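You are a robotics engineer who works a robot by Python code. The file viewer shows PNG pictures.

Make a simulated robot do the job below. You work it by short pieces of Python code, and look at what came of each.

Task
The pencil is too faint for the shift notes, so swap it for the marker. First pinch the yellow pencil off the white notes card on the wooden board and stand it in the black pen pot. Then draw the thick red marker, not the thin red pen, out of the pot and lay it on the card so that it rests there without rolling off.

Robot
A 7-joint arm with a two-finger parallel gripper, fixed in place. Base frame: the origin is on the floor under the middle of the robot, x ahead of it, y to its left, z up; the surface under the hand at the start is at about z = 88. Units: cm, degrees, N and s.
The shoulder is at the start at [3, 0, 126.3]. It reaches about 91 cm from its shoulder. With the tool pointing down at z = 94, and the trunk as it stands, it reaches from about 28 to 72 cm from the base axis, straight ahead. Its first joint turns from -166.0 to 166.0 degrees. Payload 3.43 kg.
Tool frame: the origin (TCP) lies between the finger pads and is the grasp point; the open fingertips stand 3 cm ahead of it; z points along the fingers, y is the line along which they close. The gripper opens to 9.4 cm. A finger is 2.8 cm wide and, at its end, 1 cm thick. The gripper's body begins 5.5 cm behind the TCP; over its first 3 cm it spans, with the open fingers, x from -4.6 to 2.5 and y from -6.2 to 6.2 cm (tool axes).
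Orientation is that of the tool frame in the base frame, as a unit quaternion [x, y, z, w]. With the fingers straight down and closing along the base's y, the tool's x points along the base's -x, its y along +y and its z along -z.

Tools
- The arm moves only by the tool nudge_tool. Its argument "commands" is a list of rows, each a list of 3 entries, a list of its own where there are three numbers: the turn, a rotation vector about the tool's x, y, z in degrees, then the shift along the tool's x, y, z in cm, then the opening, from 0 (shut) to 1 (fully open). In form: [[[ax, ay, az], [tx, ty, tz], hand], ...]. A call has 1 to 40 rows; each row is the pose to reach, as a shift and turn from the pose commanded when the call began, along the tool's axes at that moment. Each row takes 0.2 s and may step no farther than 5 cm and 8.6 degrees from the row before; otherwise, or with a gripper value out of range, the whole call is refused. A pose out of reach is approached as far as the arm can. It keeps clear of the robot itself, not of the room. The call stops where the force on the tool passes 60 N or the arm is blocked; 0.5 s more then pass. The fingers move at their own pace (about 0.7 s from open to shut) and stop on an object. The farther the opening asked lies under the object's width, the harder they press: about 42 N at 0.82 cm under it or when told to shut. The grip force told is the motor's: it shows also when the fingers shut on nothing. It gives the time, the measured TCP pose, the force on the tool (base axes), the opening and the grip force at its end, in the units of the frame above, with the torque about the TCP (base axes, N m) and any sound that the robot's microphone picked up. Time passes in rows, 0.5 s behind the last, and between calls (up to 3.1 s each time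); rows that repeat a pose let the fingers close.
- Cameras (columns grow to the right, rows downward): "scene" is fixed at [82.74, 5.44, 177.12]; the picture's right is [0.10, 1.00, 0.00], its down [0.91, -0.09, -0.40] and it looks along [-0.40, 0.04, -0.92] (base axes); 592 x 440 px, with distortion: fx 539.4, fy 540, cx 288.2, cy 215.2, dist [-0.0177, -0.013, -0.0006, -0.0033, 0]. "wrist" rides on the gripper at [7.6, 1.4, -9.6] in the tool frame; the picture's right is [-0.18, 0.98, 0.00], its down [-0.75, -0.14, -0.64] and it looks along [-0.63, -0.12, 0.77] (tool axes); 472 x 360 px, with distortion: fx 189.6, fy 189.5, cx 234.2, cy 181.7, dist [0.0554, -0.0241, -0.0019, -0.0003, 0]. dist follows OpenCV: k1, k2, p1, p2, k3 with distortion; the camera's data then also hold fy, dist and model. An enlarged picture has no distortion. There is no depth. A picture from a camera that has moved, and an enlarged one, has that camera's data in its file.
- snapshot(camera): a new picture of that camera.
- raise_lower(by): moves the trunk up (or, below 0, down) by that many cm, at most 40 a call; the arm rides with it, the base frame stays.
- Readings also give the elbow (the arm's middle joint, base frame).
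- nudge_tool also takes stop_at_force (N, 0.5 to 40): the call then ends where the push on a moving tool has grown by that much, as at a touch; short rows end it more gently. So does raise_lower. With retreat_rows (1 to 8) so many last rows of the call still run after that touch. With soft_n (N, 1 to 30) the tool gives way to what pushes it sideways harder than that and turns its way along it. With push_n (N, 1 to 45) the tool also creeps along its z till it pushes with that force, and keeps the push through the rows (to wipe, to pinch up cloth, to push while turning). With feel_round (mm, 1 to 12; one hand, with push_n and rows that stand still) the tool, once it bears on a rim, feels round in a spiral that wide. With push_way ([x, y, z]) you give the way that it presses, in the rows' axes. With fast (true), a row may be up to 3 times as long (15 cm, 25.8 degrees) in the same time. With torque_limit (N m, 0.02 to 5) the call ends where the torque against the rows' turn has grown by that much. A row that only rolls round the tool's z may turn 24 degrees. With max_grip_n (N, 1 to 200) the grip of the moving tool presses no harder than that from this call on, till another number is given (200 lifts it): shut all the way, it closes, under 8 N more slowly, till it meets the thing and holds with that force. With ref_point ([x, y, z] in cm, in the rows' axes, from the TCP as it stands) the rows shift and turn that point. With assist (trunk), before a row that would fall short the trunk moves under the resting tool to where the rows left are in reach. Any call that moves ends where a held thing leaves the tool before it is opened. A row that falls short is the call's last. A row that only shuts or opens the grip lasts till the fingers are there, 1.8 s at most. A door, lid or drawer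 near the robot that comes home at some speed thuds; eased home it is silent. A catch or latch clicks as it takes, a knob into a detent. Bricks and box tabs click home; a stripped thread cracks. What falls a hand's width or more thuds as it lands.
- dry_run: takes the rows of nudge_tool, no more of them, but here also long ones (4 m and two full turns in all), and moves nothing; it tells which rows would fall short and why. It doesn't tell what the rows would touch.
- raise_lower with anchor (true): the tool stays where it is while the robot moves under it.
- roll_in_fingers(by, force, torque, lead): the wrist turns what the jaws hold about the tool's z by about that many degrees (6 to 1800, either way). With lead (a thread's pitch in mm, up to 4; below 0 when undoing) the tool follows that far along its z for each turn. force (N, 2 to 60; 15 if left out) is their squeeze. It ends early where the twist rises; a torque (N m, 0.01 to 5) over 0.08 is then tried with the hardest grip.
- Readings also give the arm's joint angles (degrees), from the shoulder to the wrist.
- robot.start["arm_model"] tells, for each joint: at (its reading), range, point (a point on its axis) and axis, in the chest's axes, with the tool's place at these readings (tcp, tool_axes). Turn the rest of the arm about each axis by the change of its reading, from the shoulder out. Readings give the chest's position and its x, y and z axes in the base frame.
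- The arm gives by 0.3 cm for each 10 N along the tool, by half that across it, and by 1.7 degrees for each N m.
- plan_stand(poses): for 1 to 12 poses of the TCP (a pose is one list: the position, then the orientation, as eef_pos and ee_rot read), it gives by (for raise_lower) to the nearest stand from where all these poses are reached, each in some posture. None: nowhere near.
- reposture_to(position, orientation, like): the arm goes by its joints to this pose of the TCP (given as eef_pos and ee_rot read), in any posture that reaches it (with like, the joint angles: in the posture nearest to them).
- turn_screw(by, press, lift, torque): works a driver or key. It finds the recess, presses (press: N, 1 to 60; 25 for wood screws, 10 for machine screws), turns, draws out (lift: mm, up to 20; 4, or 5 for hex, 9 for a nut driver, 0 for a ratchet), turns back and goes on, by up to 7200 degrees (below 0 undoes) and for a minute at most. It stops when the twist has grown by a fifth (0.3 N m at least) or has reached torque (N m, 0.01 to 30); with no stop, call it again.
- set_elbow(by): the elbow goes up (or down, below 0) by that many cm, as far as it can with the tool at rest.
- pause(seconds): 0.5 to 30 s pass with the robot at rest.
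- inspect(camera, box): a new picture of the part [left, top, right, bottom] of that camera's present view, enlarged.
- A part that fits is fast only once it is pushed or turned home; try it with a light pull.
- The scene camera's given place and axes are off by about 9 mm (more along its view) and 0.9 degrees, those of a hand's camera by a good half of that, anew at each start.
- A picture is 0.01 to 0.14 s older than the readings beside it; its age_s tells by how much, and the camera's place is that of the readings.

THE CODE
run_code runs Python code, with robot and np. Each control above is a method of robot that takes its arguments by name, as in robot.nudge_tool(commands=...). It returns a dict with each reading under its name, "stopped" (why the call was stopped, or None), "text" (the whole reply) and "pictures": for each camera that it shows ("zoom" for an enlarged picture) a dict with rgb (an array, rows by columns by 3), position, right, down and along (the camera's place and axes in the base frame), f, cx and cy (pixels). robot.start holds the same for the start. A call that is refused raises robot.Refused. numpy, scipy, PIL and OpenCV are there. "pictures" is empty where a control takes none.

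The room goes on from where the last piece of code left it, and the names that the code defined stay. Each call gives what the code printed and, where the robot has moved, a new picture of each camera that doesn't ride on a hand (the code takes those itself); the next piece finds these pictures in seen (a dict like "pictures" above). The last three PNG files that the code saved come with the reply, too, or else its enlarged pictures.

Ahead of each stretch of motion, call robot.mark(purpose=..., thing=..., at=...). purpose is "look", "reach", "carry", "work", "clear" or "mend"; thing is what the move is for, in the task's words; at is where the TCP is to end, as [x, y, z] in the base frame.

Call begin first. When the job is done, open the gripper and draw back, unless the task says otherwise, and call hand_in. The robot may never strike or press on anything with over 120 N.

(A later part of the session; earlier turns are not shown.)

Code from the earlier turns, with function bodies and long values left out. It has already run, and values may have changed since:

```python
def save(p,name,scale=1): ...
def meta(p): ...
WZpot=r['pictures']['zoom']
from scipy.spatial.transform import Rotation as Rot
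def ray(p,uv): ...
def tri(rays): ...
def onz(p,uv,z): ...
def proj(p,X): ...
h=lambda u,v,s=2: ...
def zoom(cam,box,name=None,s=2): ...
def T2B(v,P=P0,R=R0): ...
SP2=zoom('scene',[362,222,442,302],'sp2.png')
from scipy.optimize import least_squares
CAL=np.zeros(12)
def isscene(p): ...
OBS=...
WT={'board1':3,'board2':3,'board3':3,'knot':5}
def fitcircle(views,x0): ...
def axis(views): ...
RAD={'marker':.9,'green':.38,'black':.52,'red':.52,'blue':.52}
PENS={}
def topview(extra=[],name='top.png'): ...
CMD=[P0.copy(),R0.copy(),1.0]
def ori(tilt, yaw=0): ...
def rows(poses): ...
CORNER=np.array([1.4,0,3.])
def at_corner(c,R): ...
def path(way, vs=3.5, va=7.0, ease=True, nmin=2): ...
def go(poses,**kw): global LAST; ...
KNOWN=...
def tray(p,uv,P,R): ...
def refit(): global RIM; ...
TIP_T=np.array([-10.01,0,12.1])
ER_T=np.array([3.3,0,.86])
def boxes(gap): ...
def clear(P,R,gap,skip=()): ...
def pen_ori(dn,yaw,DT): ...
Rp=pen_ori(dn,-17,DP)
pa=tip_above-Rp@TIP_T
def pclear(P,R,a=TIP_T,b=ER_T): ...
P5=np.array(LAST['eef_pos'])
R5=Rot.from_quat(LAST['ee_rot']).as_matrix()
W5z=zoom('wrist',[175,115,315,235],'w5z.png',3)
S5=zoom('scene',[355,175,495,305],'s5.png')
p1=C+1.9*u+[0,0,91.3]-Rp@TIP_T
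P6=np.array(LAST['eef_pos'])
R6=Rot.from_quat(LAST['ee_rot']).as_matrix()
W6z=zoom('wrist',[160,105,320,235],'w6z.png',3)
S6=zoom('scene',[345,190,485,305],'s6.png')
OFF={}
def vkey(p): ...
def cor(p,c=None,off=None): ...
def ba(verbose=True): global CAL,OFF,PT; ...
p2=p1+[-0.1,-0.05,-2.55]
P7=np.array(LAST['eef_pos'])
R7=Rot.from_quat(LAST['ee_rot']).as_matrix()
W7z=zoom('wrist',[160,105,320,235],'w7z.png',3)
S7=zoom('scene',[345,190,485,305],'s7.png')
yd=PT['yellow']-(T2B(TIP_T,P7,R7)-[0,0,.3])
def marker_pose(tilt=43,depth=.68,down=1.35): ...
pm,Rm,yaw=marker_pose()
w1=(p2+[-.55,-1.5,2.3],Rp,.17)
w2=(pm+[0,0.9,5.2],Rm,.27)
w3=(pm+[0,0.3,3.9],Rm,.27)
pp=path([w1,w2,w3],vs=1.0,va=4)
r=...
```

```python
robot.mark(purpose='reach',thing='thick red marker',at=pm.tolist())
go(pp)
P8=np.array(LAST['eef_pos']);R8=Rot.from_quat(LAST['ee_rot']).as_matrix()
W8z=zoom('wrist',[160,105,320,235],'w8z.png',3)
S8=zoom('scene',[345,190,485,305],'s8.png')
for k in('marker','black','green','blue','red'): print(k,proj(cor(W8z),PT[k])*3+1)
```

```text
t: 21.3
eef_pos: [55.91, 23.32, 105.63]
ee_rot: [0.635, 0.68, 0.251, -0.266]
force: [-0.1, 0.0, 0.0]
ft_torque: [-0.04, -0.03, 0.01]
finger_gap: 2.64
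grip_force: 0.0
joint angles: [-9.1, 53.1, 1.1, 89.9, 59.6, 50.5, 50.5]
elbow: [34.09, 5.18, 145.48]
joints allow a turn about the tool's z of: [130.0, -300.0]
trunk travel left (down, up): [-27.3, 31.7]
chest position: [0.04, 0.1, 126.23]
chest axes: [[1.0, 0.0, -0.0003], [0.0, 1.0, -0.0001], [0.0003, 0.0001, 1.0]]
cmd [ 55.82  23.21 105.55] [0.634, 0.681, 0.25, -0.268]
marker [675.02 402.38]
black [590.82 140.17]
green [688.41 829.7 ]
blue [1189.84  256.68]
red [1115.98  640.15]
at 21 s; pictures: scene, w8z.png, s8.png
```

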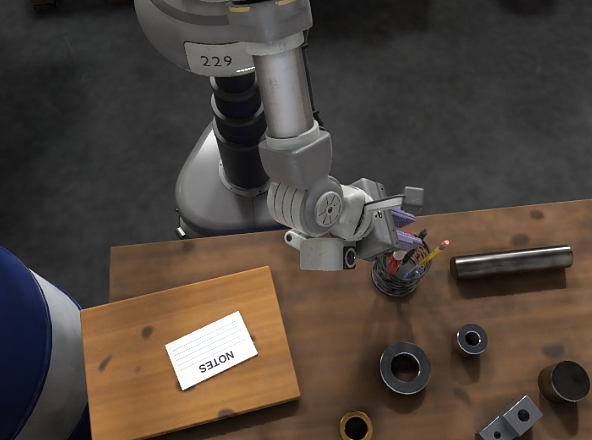

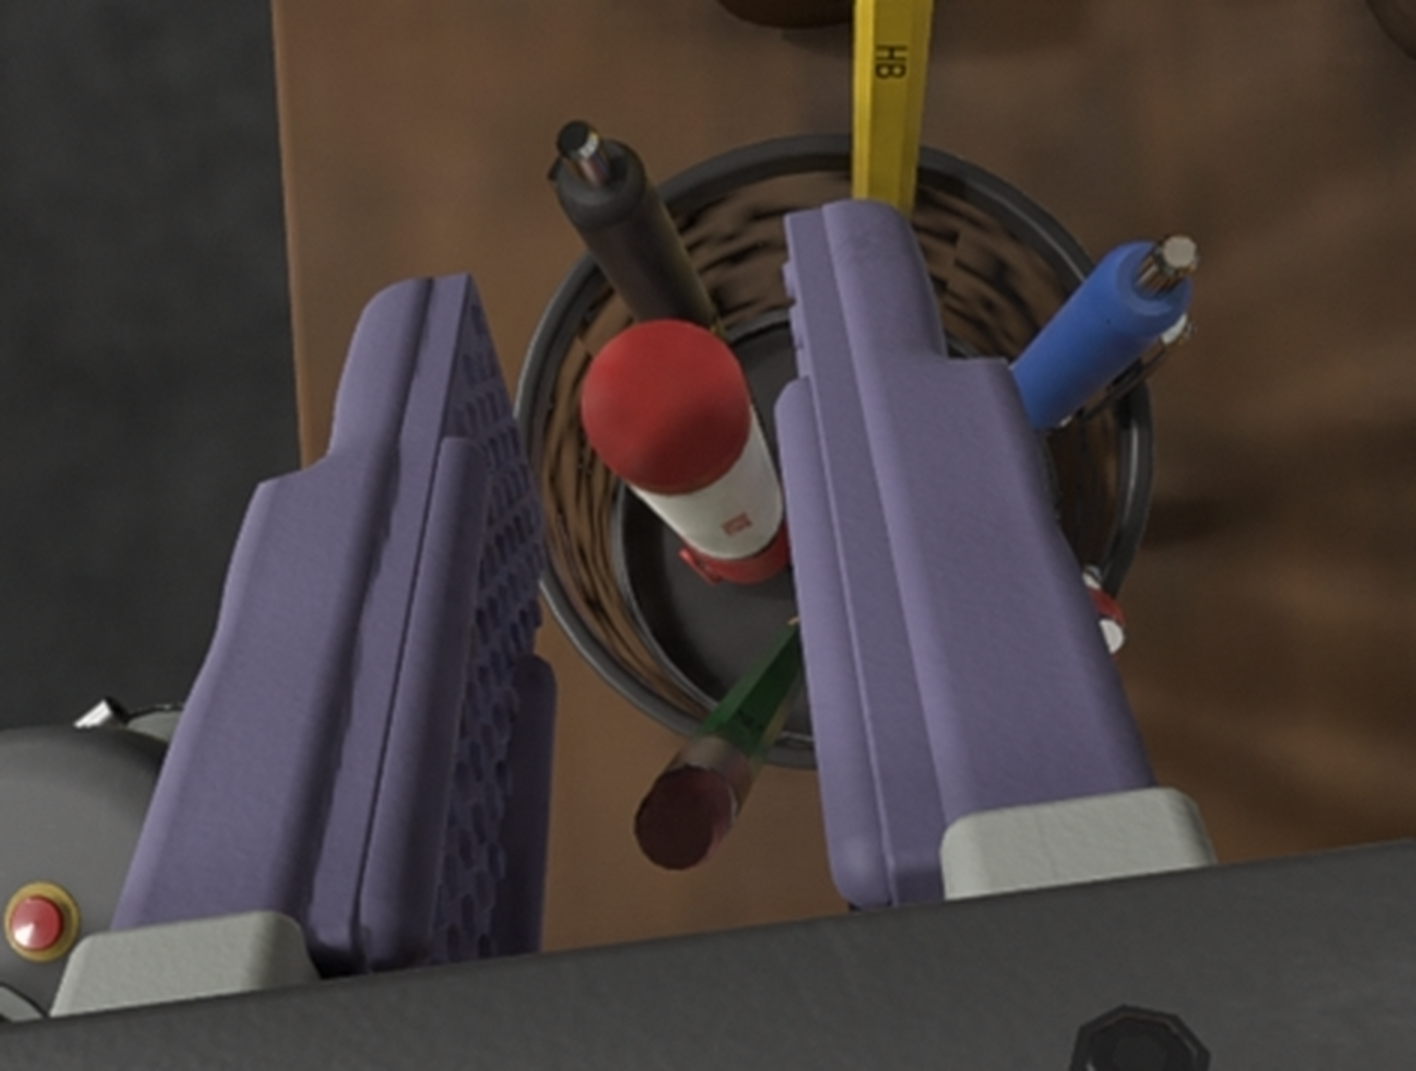

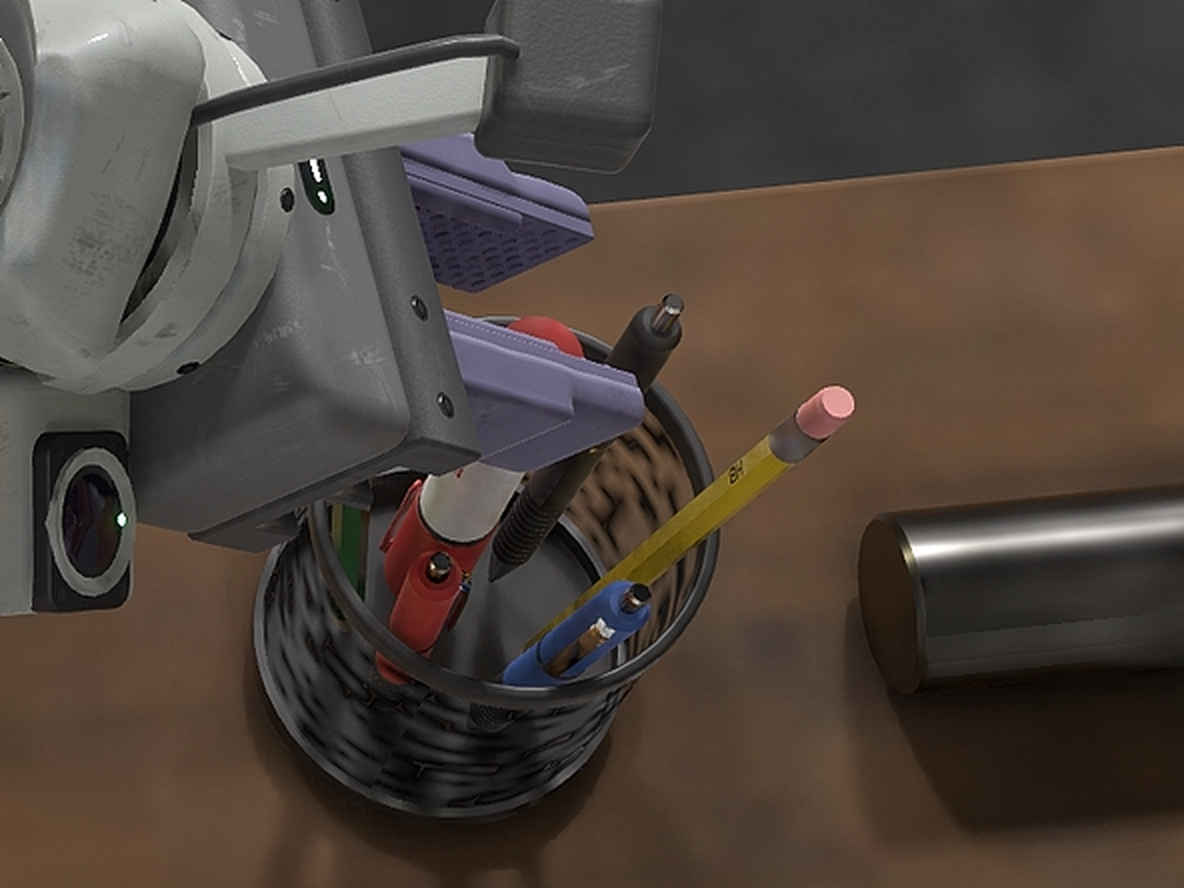

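```python
for k,uv in dict(marker=(665,400),black=(578,138),green=(677,826),blue=(1180,252)).items(): OBS[k].append((W8z,h(*uv,3)))
ba(False);refit()
# fingertip corners as seen in this picture, in the tool frame
Pw=(P8+w3[0])/2
cs=[]
for uv in[(469,274),(784,215)]:
    o,d=tray(W8z,h(*uv,3),Pw,R8);cs.append(o+d*(3-o[2])/d[2])
print(cs)
cs2=[]
for uv in[(593,237),(640,378)]:
    o,d=tray(S8,h(*uv),Pw,R8);cs2.append(o+d*(3-o[2])/d[2])
print(cs2)
for a,b in zip([(469,274),(784,215)],[(593,237),(640,378)]): print('tri',tri([tray(W8z,h(*a,3),Pw,R8),tray(S8,h(*b),Pw,R8)]))
pm2,Rm2,yaw=marker_pose();print(pm2,yaw)
for k in('marker','green'):
    t,d=PENS[k];print(k,R8.T@(t-d*1.3-Pw),R8.T@(t-d*4-Pw))
print('dia',167/3/W8z['f']*((PT['marker']-W8z['position'])@W8z['along']))
```

```text
cal [-0.09 -0.42  0.66 -0.15  0.1   0.25 -0.12  0.12  0.56 -0.03  0.2   0.06] cost 21.038292534838636 off [[-0.16  0.11  0.01]
 [ 0.08 -0.03 -0.02]
 [-0.08 -0.02 -0.01]
 [-0.16 -0.03 -0.03]
 [ 0.02 -0.03 -0.02]
 [ 0.03 -0.01  0.04]
 [-0.05 -0.03 -0.08]]
rim [57.22 25.29 97.55  3.98] bot [57.28 25.22 89.12  4.01]
marker top [ 55.61  25.29 101.78] dir [-0.01  0.01  1.  ] rim [55.67 25.27 97.3 ] bottom [55.79 25.22 88.4 ]
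green top [ 55.81  21.2  105.34] dir [-0.05 -0.13  0.99] rim [56.19 22.25 97.3 ] bottom [56.62 23.42 88.4 ]
black top [ 55.04  27.85 102.52] dir [-0.05  0.06  1.  ] rim [55.29 27.52 97.3 ] bottom [55.7  26.96 88.4 ]
red top [ 59.7   22.48 102.42] dir [ 0.08 -0.1   0.99] rim [59.3  22.97 97.3 ] bottom [58.61 23.83 88.4 ]
blue top [ 60.71  26.08 102.39] dir [0.09 0.05 0.99] rim [60.25 25.81 97.3 ] bottom [59.45 25.34 88.4 ]
[array([ 1.23, -1.46,  3.  ]), array([1.25, 1.36, 3.  ])]
[array([ 1.24, -1.47,  3.  ]), array([1.36, 1.49, 3.  ])]
tri (array([ 1.26, -1.45,  2.96]), [0.0029646089384232654, 0.0029646089384286955])
tri (array([1.15, 1.36, 3.32]), [0.0504694752417414, 0.05046947524174223])
[ 55.81  22.9  101.67] 4.2515001661861325
marker [-1.99 -0.11  5.12] [-3.84 -0.09  7.09]
green [-2.43 -0.12 -0.17] [-4.    0.02  2.02]
dia 1.7254530875425813
at 21 s; pictures: none, as the robot has not moved
```

```python
pm=pm2+[-0.04,-0.02,0];Rm=Rm2
robot.mark(purpose='reach',thing='thick red marker',at=pm.tolist())
go(path([(pm,Rm,.27)],vs=.6),stop_at_force=3.5)
P9=np.array(LAST['eef_pos']);R9=Rot.from_quat(LAST['ee_rot']).as_matrix()
W9z=zoom('wrist',[160,105,320,235],'w9z.png',3)
S9=zoom('scene',[345,190,485,305],'s9.png')
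```

```text
t: 23.8
eef_pos: [55.87, 23.0, 101.62]
ee_rot: [0.635, 0.68, 0.25, -0.267]
force: [0.1, 0.5, 1.0]
ft_torque: [0.02, -0.03, 0.01]
finger_gap: 2.64
grip_force: 0.1
joint angles: [-8.8, 57.8, 1.0, 88.6, 61.8, 49.1, 46.5]
elbow: [35.58, 5.04, 142.88]
joints allow a turn about the tool's z of: [130.0, -300.0]
trunk travel left (down, up): [-27.3, 31.7]
chest position: [0.04, 0.1, 126.23]
chest axes: [[1.0, 0.0, -0.0003], [0.0, 1.0, -0.0001], [0.0003, 0.0001, 1.0]]
cmd [ 55.77  22.88 101.67] [0.633, 0.682, 0.249, -0.269]
at 24 s; pictures: scene, w9z.png, s9.png
```

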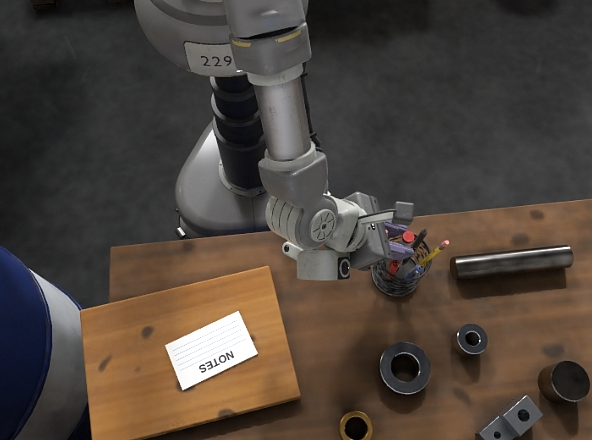

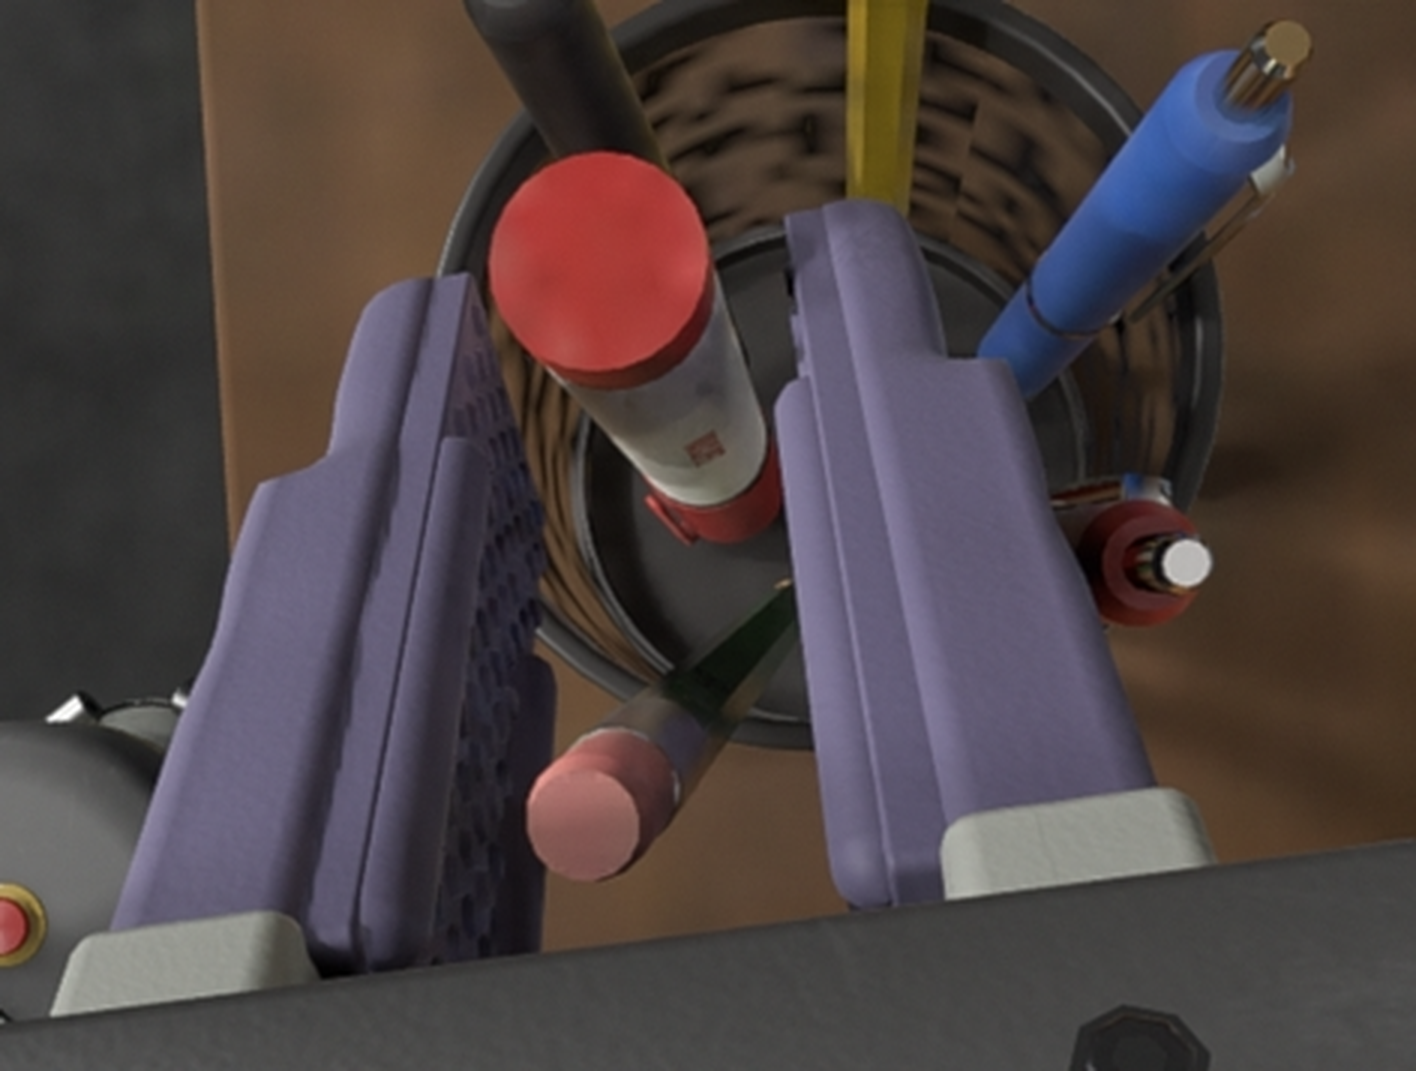

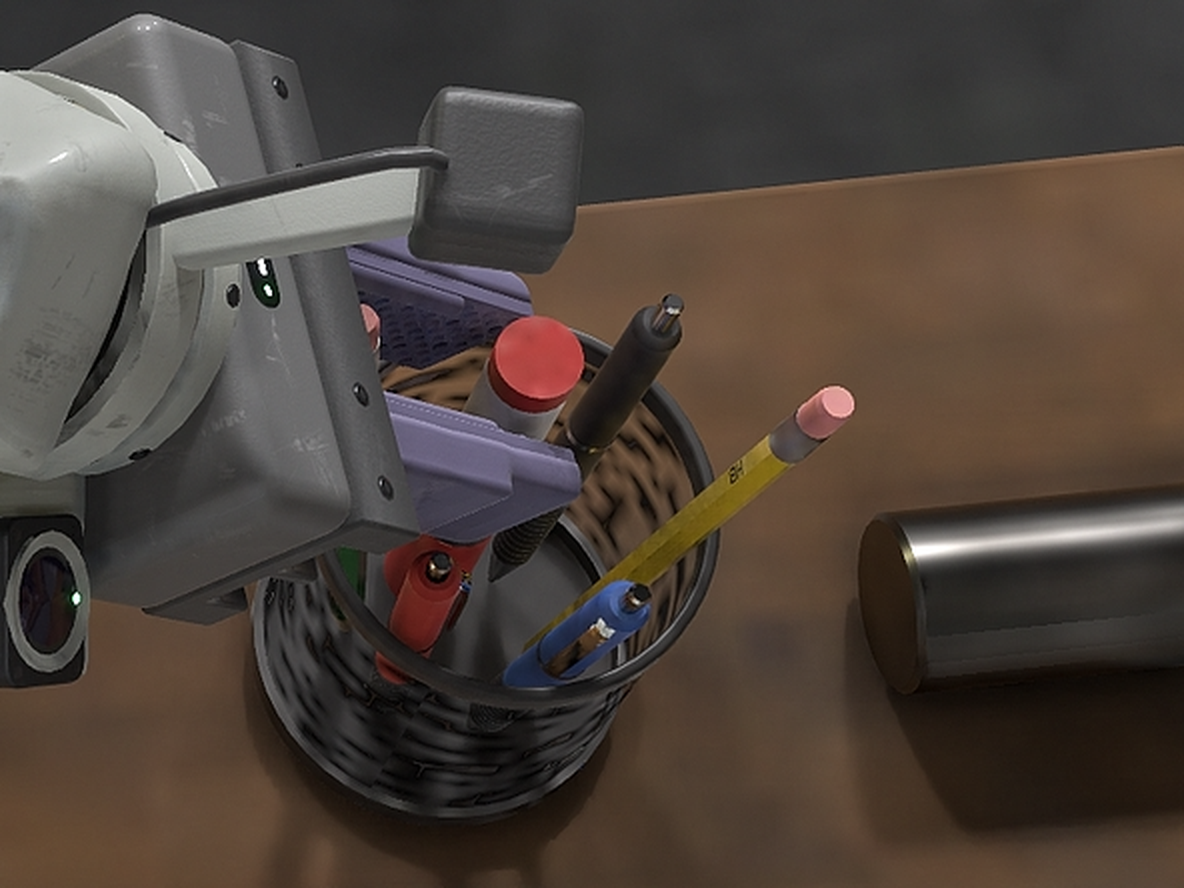

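```python
for k,uv in dict(marker=(599,262),green=(583,824),blue=(1287,44),red=(1187,562)).items(): OBS[k].append((W9z,h(*uv,3)))
ba(False);refit()
t,d=PENS['marker'];zc_=T2B(CORNER,P9,R9)[2]
cs=[onz(cor(W9z),h(*uv,3),zc_-.1) for uv in[(469,274),(784,215)]]
rel=np.mean(cs,0)-(t-d*(t[2]-zc_));print('visible corner rel. to axis',rel,'model',T2B(CORNER,P9,R9)-t)
assert abs(rel[0])<.2 and .4<rel[1]<.78
robot.mark(purpose='reach',thing='thick red marker',at=pm.tolist())
go([(pm,Rm,0.0)],max_grip_n=20)
P10=np.array(LAST['eef_pos']);R10=Rot.from_quat(LAST['ee_rot']).as_matrix()
W10z=zoom('wrist',[160,105,320,235],'w10z.png',3)
S10=zoom('scene',[345,190,485,305],'s10.png')
```

```text
cal [-0.12 -0.42  0.66 -0.15  0.07  0.27 -0.12  0.12  0.58 -0.03  0.19  0.07] cost 22.190396481076814 off [[-0.15  0.11  0.02]
 [ 0.09 -0.05 -0.01]
 [-0.03  0.08  0.  ]
 [-0.08 -0.04 -0.02]
 [-0.16 -0.04 -0.03]
 [ 0.02 -0.05 -0.03]
 [ 0.03 -0.01  0.04]
 [-0.04 -0.03 -0.08]]
rim [57.23 25.28 97.56  3.98] bot [57.29 25.21 89.12  4.01]
marker top [ 55.62  25.28 101.79] dir [-0.01  0.01  1.  ] rim [55.68 25.26 97.3 ] bottom [55.8  25.21 88.4 ]
green top [ 55.81  21.19 105.35] dir [-0.05 -0.13  0.99] rim [56.2  22.24 97.3 ] bottom [56.62 23.4  88.4 ]
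black top [ 55.05  27.84 102.52] dir [-0.05  0.06  1.  ] rim [55.3  27.51 97.3 ] bottom [55.71 26.95 88.4 ]
red top [ 59.7   22.48 102.41] dir [ 0.08 -0.1   0.99] rim [59.31 22.98 97.3 ] bottom [58.62 23.83 88.4 ]
blue top [ 60.72  26.07 102.4 ] dir [0.09 0.05 0.99] rim [60.26 25.81 97.3 ] bottom [59.46 25.34 88.4 ]
visible corner rel. to axis [ 0.01  0.56 -0.1 ] model [ 0.04  0.78 -1.41]
t: 25.5
eef_pos: [55.9, 23.01, 101.6]
ee_rot: [0.635, 0.68, 0.249, -0.268]
force: [-0.6, 0.2, 1.0]
mean force: [0.02, 0.06, 0.23]
ft_torque: [0.01, 0.06, 0.02]
finger_gap: 1.6
grip_force: 20.0
joint angles: [-8.8, 57.9, 1.0, 88.4, 61.7, 49.3, 46.7]
elbow: [35.47, 5.02, 142.72]
joints allow a turn about the tool's z of: [130.0, -300.0]
trunk travel left (down, up): [-27.3, 31.7]
chest position: [0.03, 0.09, 126.23]
chest axes: [[1.0, 0.0, -0.0002], [0.0, 1.0, 0.0], [0.0002, 0.0, 1.0]]
cmd [ 55.77  22.88 101.67] [0.633, 0.682, 0.249, -0.269]
at 26 s; pictures: scene, w10z.png, s10.png
```

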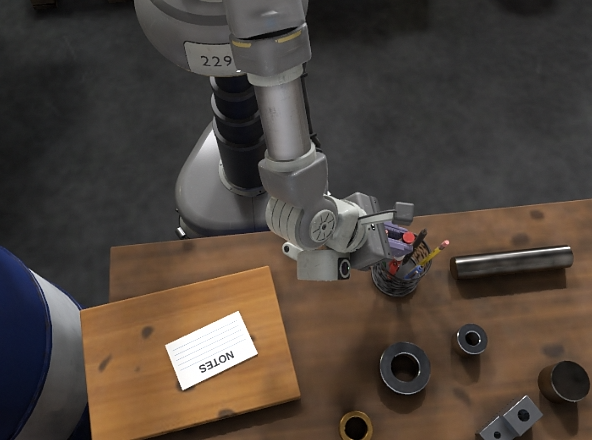

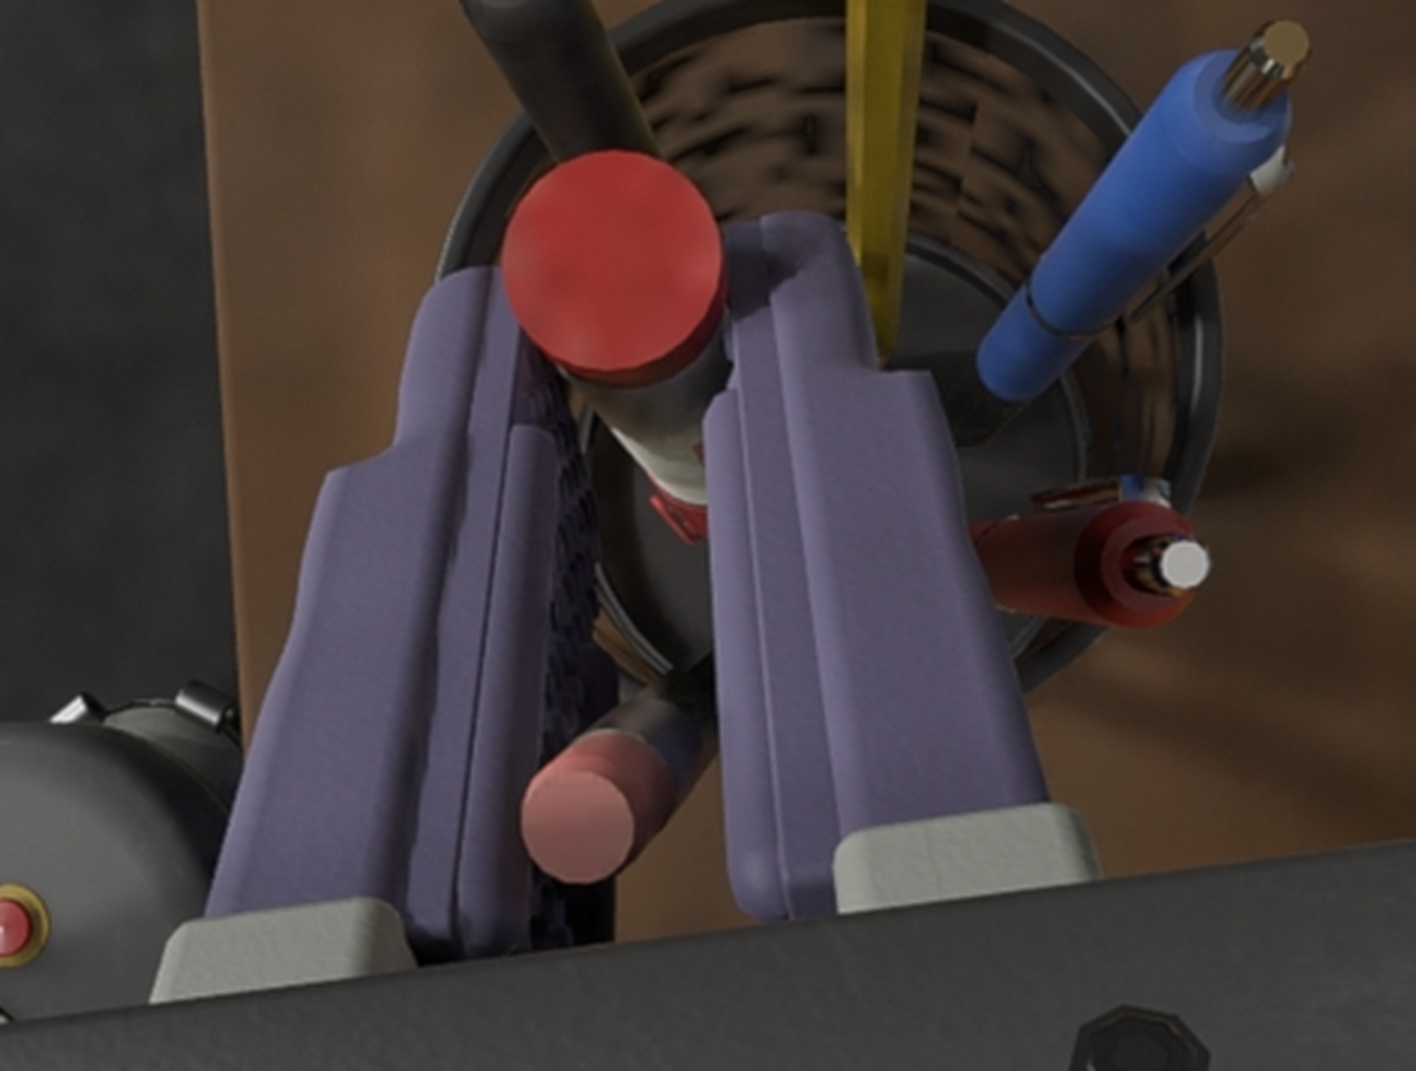

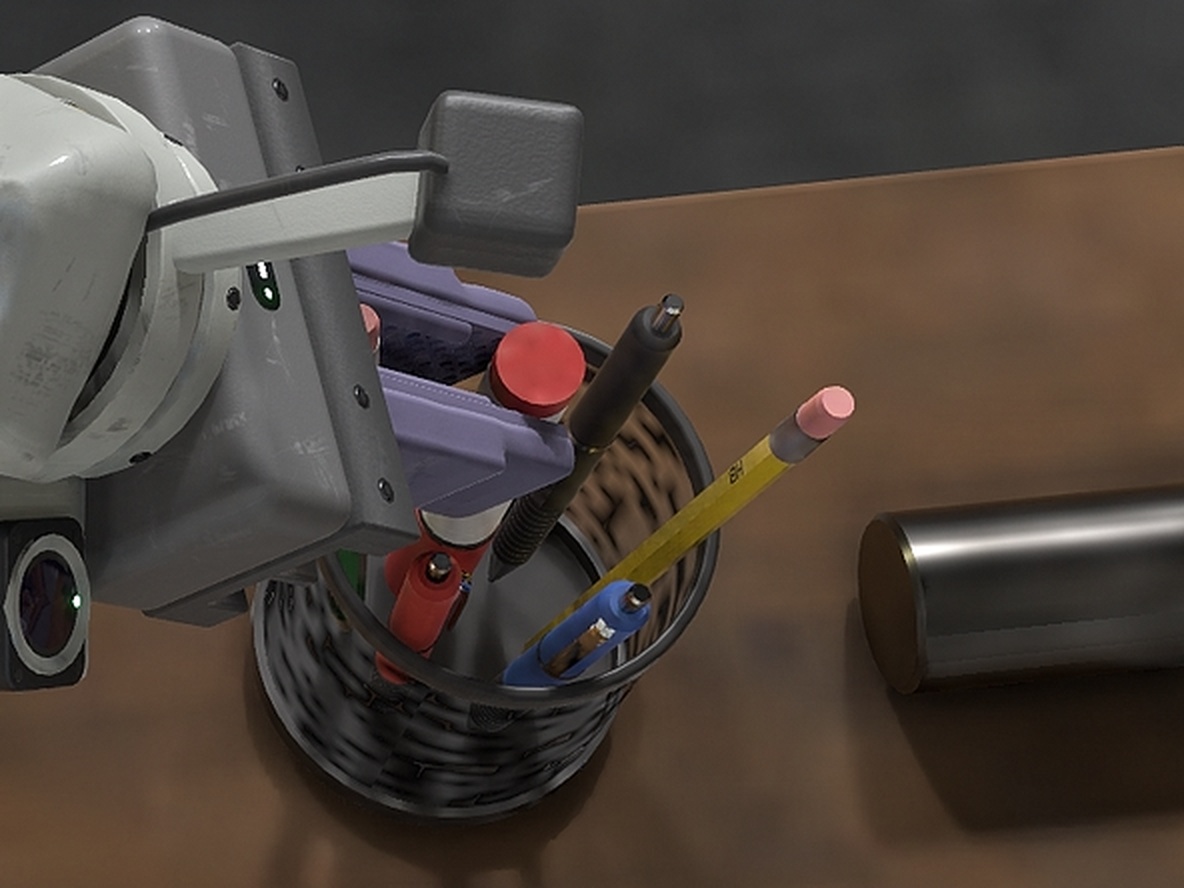

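```python
top=tri([ray(cor(S10),h(541,363)),ray(cor(W10z),h(612,260,3))]);print(top)
top=onz(cor(S10),h(541,363),PT['marker'][2]);mb=np.array([55.8,25.21,88.5])
Pa=(P10+P9+pm)/3
MT_T=R10.T@(top-Pa);MB_T=R10.T@(mb-Pa);print(top,MT_T,MB_T)
pu=pm+[0,0,18.5]
robot.mark(purpose='carry',thing='thick red marker',at=pu.tolist())
go(path([(pu,Rm,0)],vs=1.8))
P11=np.array(LAST['eef_pos']);R11=Rot.from_quat(LAST['ee_rot']).as_matrix()
W11z=zoom('wrist',[160,105,320,235],'w11z.png',3)
S11=zoom('scene',[345,170,495,305],'s11.png')
print('pred',proj(cor(S11),T2B(MT_T,P11,R11))*2+.5,proj(cor(S11),T2B(MB_T,P11,R11))*2+.5)
```

```text
(array([ 55.95,  25.13, 102.34]), [0.00884682019545672, 0.008846820195454254])
[ 55.75  25.29 101.79] [1.81 0.06 1.47] [-7.3   0.13 11.14]
t: 27.4
eef_pos: [55.84, 22.84, 111.93]
ee_rot: [0.635, 0.682, 0.249, -0.265]
force: [0.3, -0.3, 0.3]
ft_torque: [-0.03, 0.01, 0.01]
finger_gap: 0.0
grip_force: 0.0
joint angles: [-10.3, 46.1, -1.1, 90.8, 56.9, 54.9, 56.2]
elbow: [31.58, 5.03, 148.95]
joints allow a turn about the tool's z of: [120.0, -310.0]
trunk travel left (down, up): [-27.3, 31.7]
chest position: [0.04, 0.1, 126.23]
chest axes: [[1.0, 0.0, -0.0003], [0.0, 1.0, -0.0001], [0.0003, 0.0001, 1.0]]
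stopped in row 8: the held thing left the tool; the commanded pose is now the measured one
cmd [ 55.84  22.84 111.93] [0.635, 0.682, 0.249, -0.265]
pred [609.19 256.62] [480.34 492.6 ]
at 27 s; pictures: scene, w11z.png, s11.png
```

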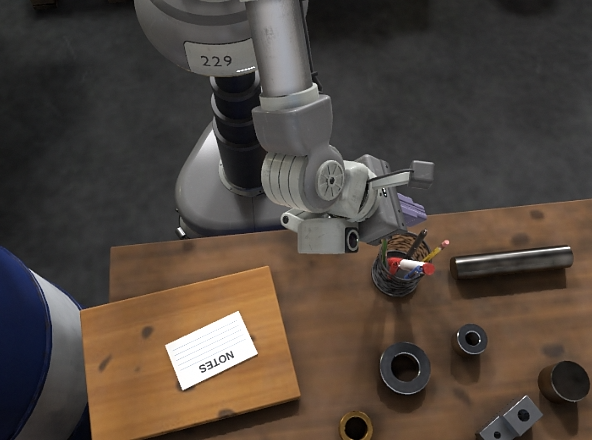

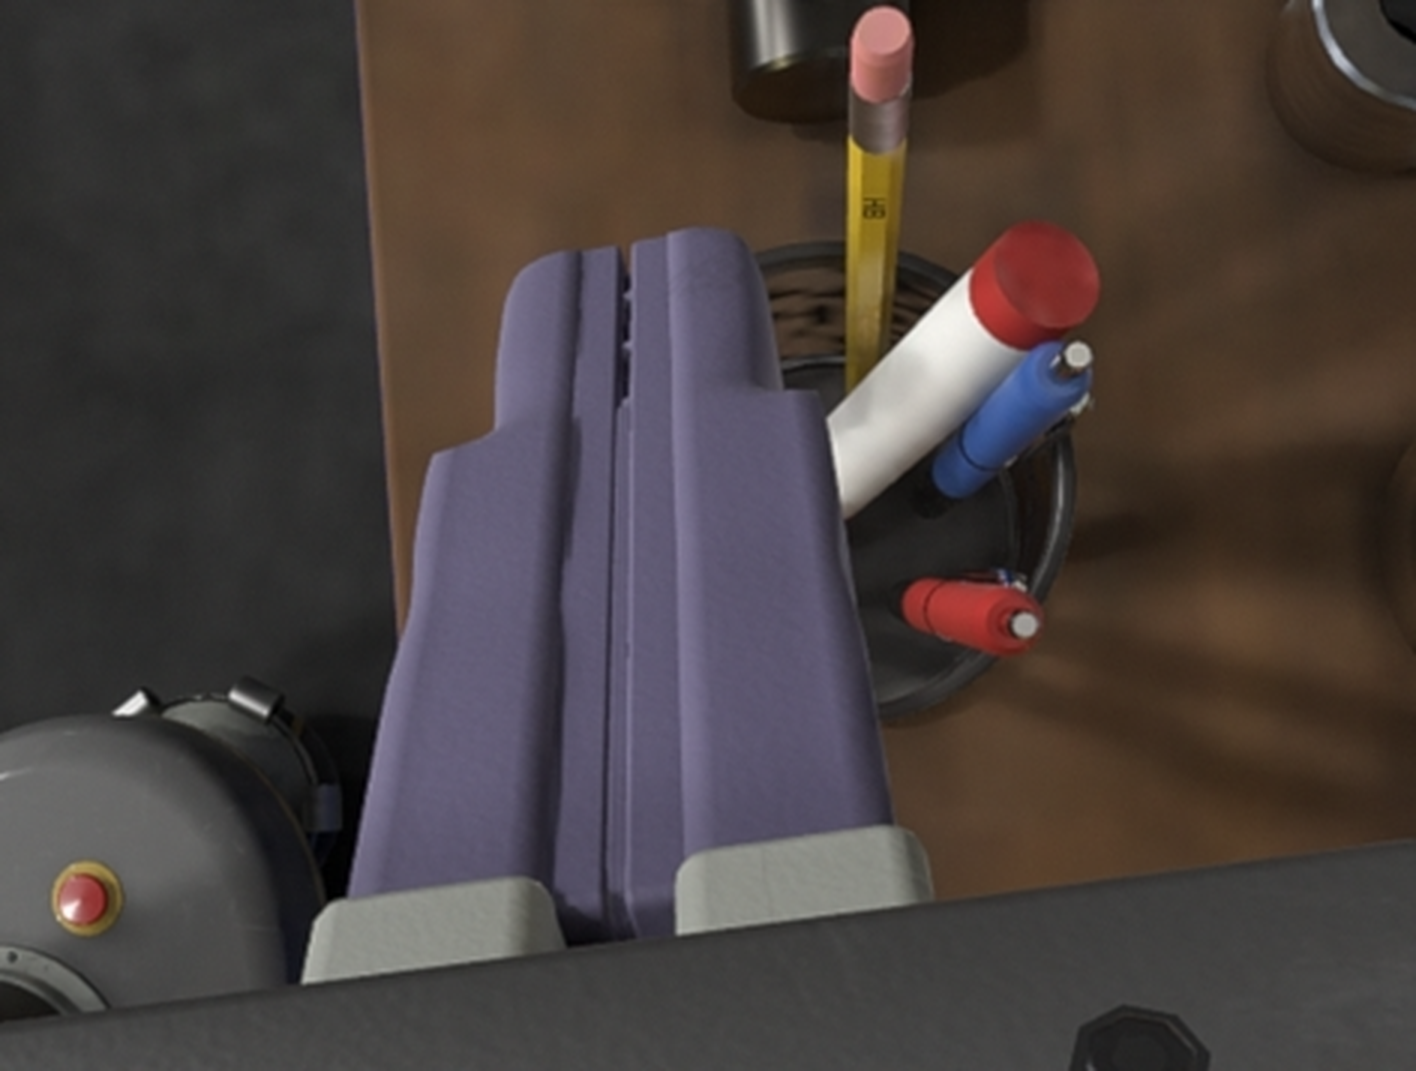

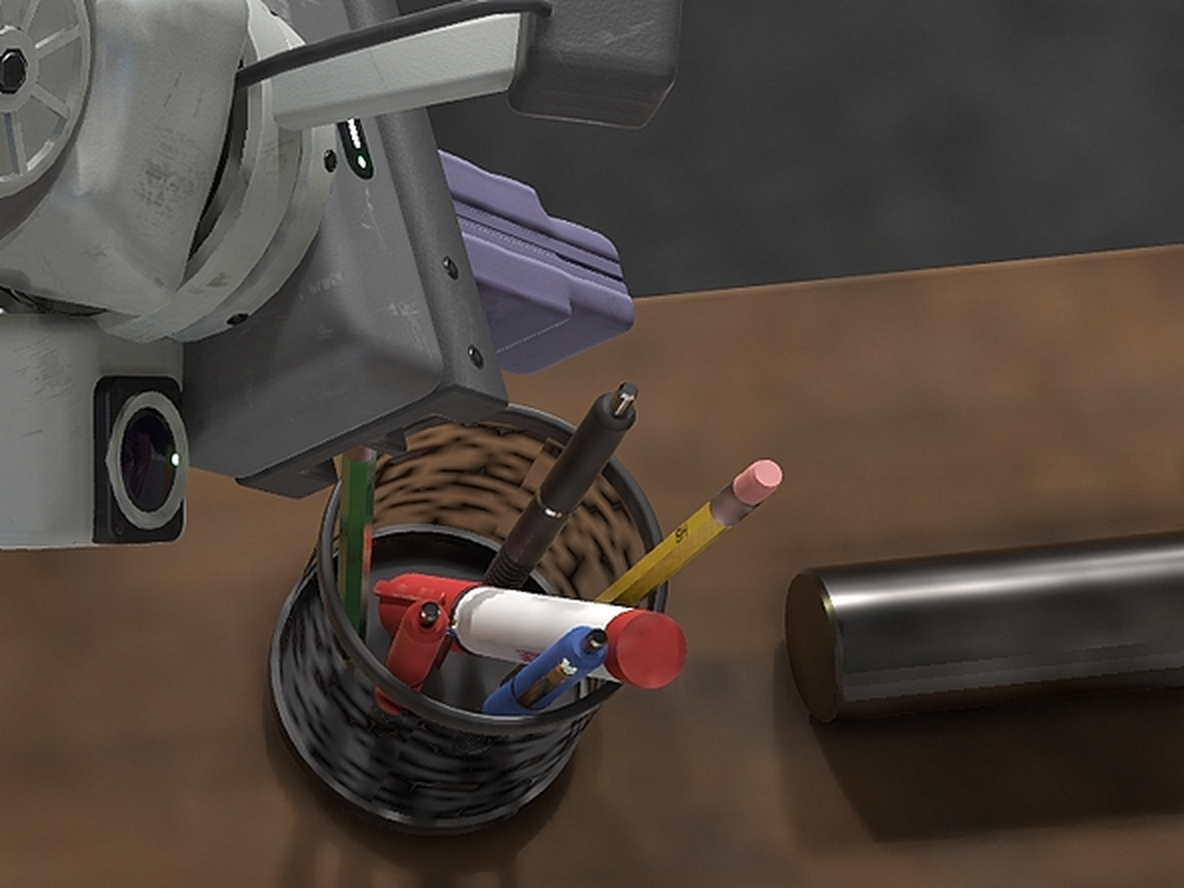

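```python
W11b=zoom('wrist',[235,100,315,200],'w11b.png',3)
S11b=zoom('scene',[366,222,462,300],'s11b.png')
```

```text
at 27 s; pictures: w11b.png, s11b.png
```

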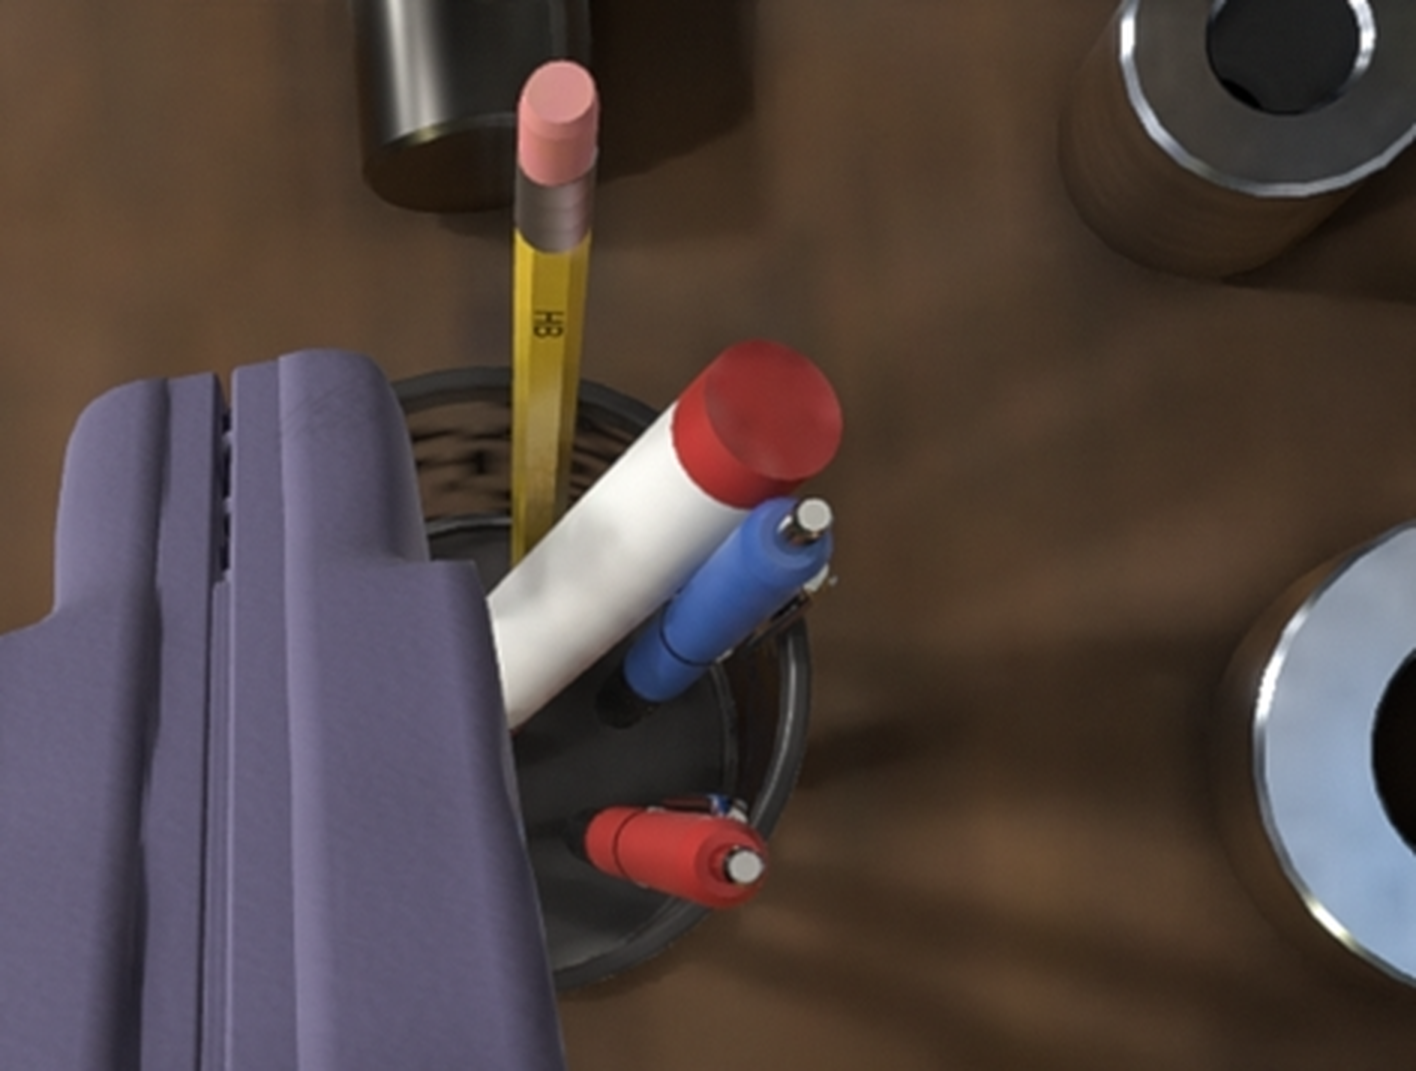

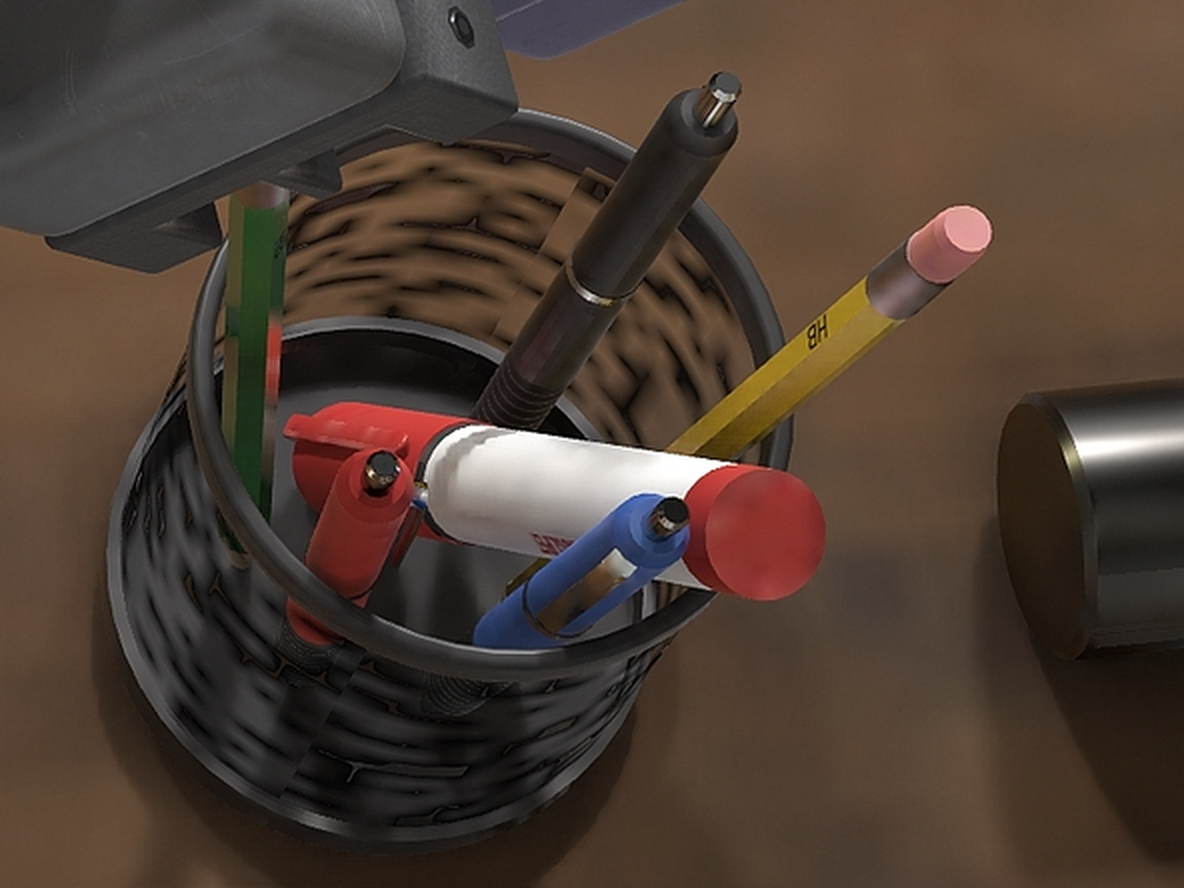

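```python
for k,a in(('blue',(673,509)),('red',(383,465)),('black',(725,85))): print(k,proj(cor(S11b),PT[k])*2+.5,a)
OBS['blue'].append((W11b,h(815,514,3)));OBS['red'].append((W11b,h(745,866,3)))
OBS['m2']=[(S11b,h(765,534)),(W11b,h(774,408,3))];OBS['y2']=[(S11b,h(968,229)),(W11b,h(559,91,3))]
ba(False);refit()
dm=axis([(S11b,h(765,534),h(470,484)),(W11b,h(774,408,3),h(520,648,3))])
dy=axis([(S11b,h(968,229),h(700,452)),(W11b,h(559,91,3),h(535,520,3))])
PENS['marker']=(PT['m2'],dm);PENS['yellow']=(PT['y2'],dy)
for k in('marker','yellow'):
    t,d=PENS[k];print(k,t,d,'rim',t+d*(97.56-t[2])/d[2],'end',t-d*(13.5 if k=='marker' else 17.4))
def segdist(a,b):
    A=np.array([PENS[a][0]-PENS[a][1]*s for s in np.arange(0,13,.1)]);B=np.array([PENS[b][0]-PENS[b][1]*s for s in np.arange(0,14,.1)])
    D=np.linalg.norm(A[:,None]-B[None],axis=2);i,j=np.unravel_index(D.argmin(),D.shape);return D.min()-RAD[a]-RAD[b],A[i],B[j]
RAD['marker']=.87
for k in('blue','yellow','black','green'): print(k,segdist('marker',k))
topview()
```

```text
blue [674.9  512.05] (673, 509)
red [381.38 464.64] (383, 465)
black [723.44  83.13] (725, 85)
cal [-0.12 -0.41  0.67 -0.16  0.07  0.25 -0.14  0.12  0.6  -0.04  0.19  0.07] cost 22.975231354510022 off [[-0.16  0.12  0.01]
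 [ 0.09 -0.04 -0.  ]
 [-0.02  0.09  0.01]
 [-0.06 -0.09 -0.03]
 [-0.06 -0.02 -0.01]
 [-0.14 -0.03 -0.03]
 [ 0.04 -0.03 -0.03]
 [ 0.04 -0.01  0.04]
 [-0.04 -0.03 -0.08]]
rim [57.23 25.29 97.56  3.98] bot [57.3  25.22 89.13  4.01]
marker top [ 55.63  25.28 101.79] dir [-0.01  0.01  1.  ] rim [55.69 25.26 97.3 ] bottom [55.81 25.21 88.4 ]
green top [ 55.82  21.19 105.36] dir [-0.05 -0.13  0.99] rim [56.2  22.25 97.3 ] bottom [56.63 23.41 88.4 ]
black top [ 55.06  27.85 102.53] dir [-0.05  0.06  1.  ] rim [55.3  27.52 97.3 ] bottom [55.72 26.96 88.4 ]
red top [ 59.71  22.49 102.42] dir [ 0.08 -0.1   0.99] rim [59.31 22.98 97.3 ] bottom [58.63 23.84 88.4 ]
blue top [ 60.72  26.08 102.41] dir [0.09 0.05 0.99] rim [60.27 25.81 97.3 ] bottom [59.47 25.34 88.4 ]
marker [ 60.65  27.65 100.72] [0.39 0.19 0.9 ] rim [59.27 26.98 97.56] end [55.33 25.07 88.58]
yellow [ 58.34  29.64 105.28] [0.02 0.15 0.99] rim [58.14 28.49 97.56] end [57.9  27.09 88.07]
blue (np.float64(0.0856234882607535), array([59.78, 27.23, 98.74]), array([60.39, 25.88, 98.73]))
yellow (np.float64(0.3854803729855336), array([58.33, 26.52, 95.42]), array([58.08, 28.14, 95.19]))
black (np.float64(0.3105096735784557), array([56.12, 25.45, 90.38]), array([55.63, 27.07, 90.26]))
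green (np.float64(1.4062249894749708), array([56.44, 25.6 , 91.1 ]), array([56.48, 22.99, 91.59]))
at 27 s; pictures: top.png
```

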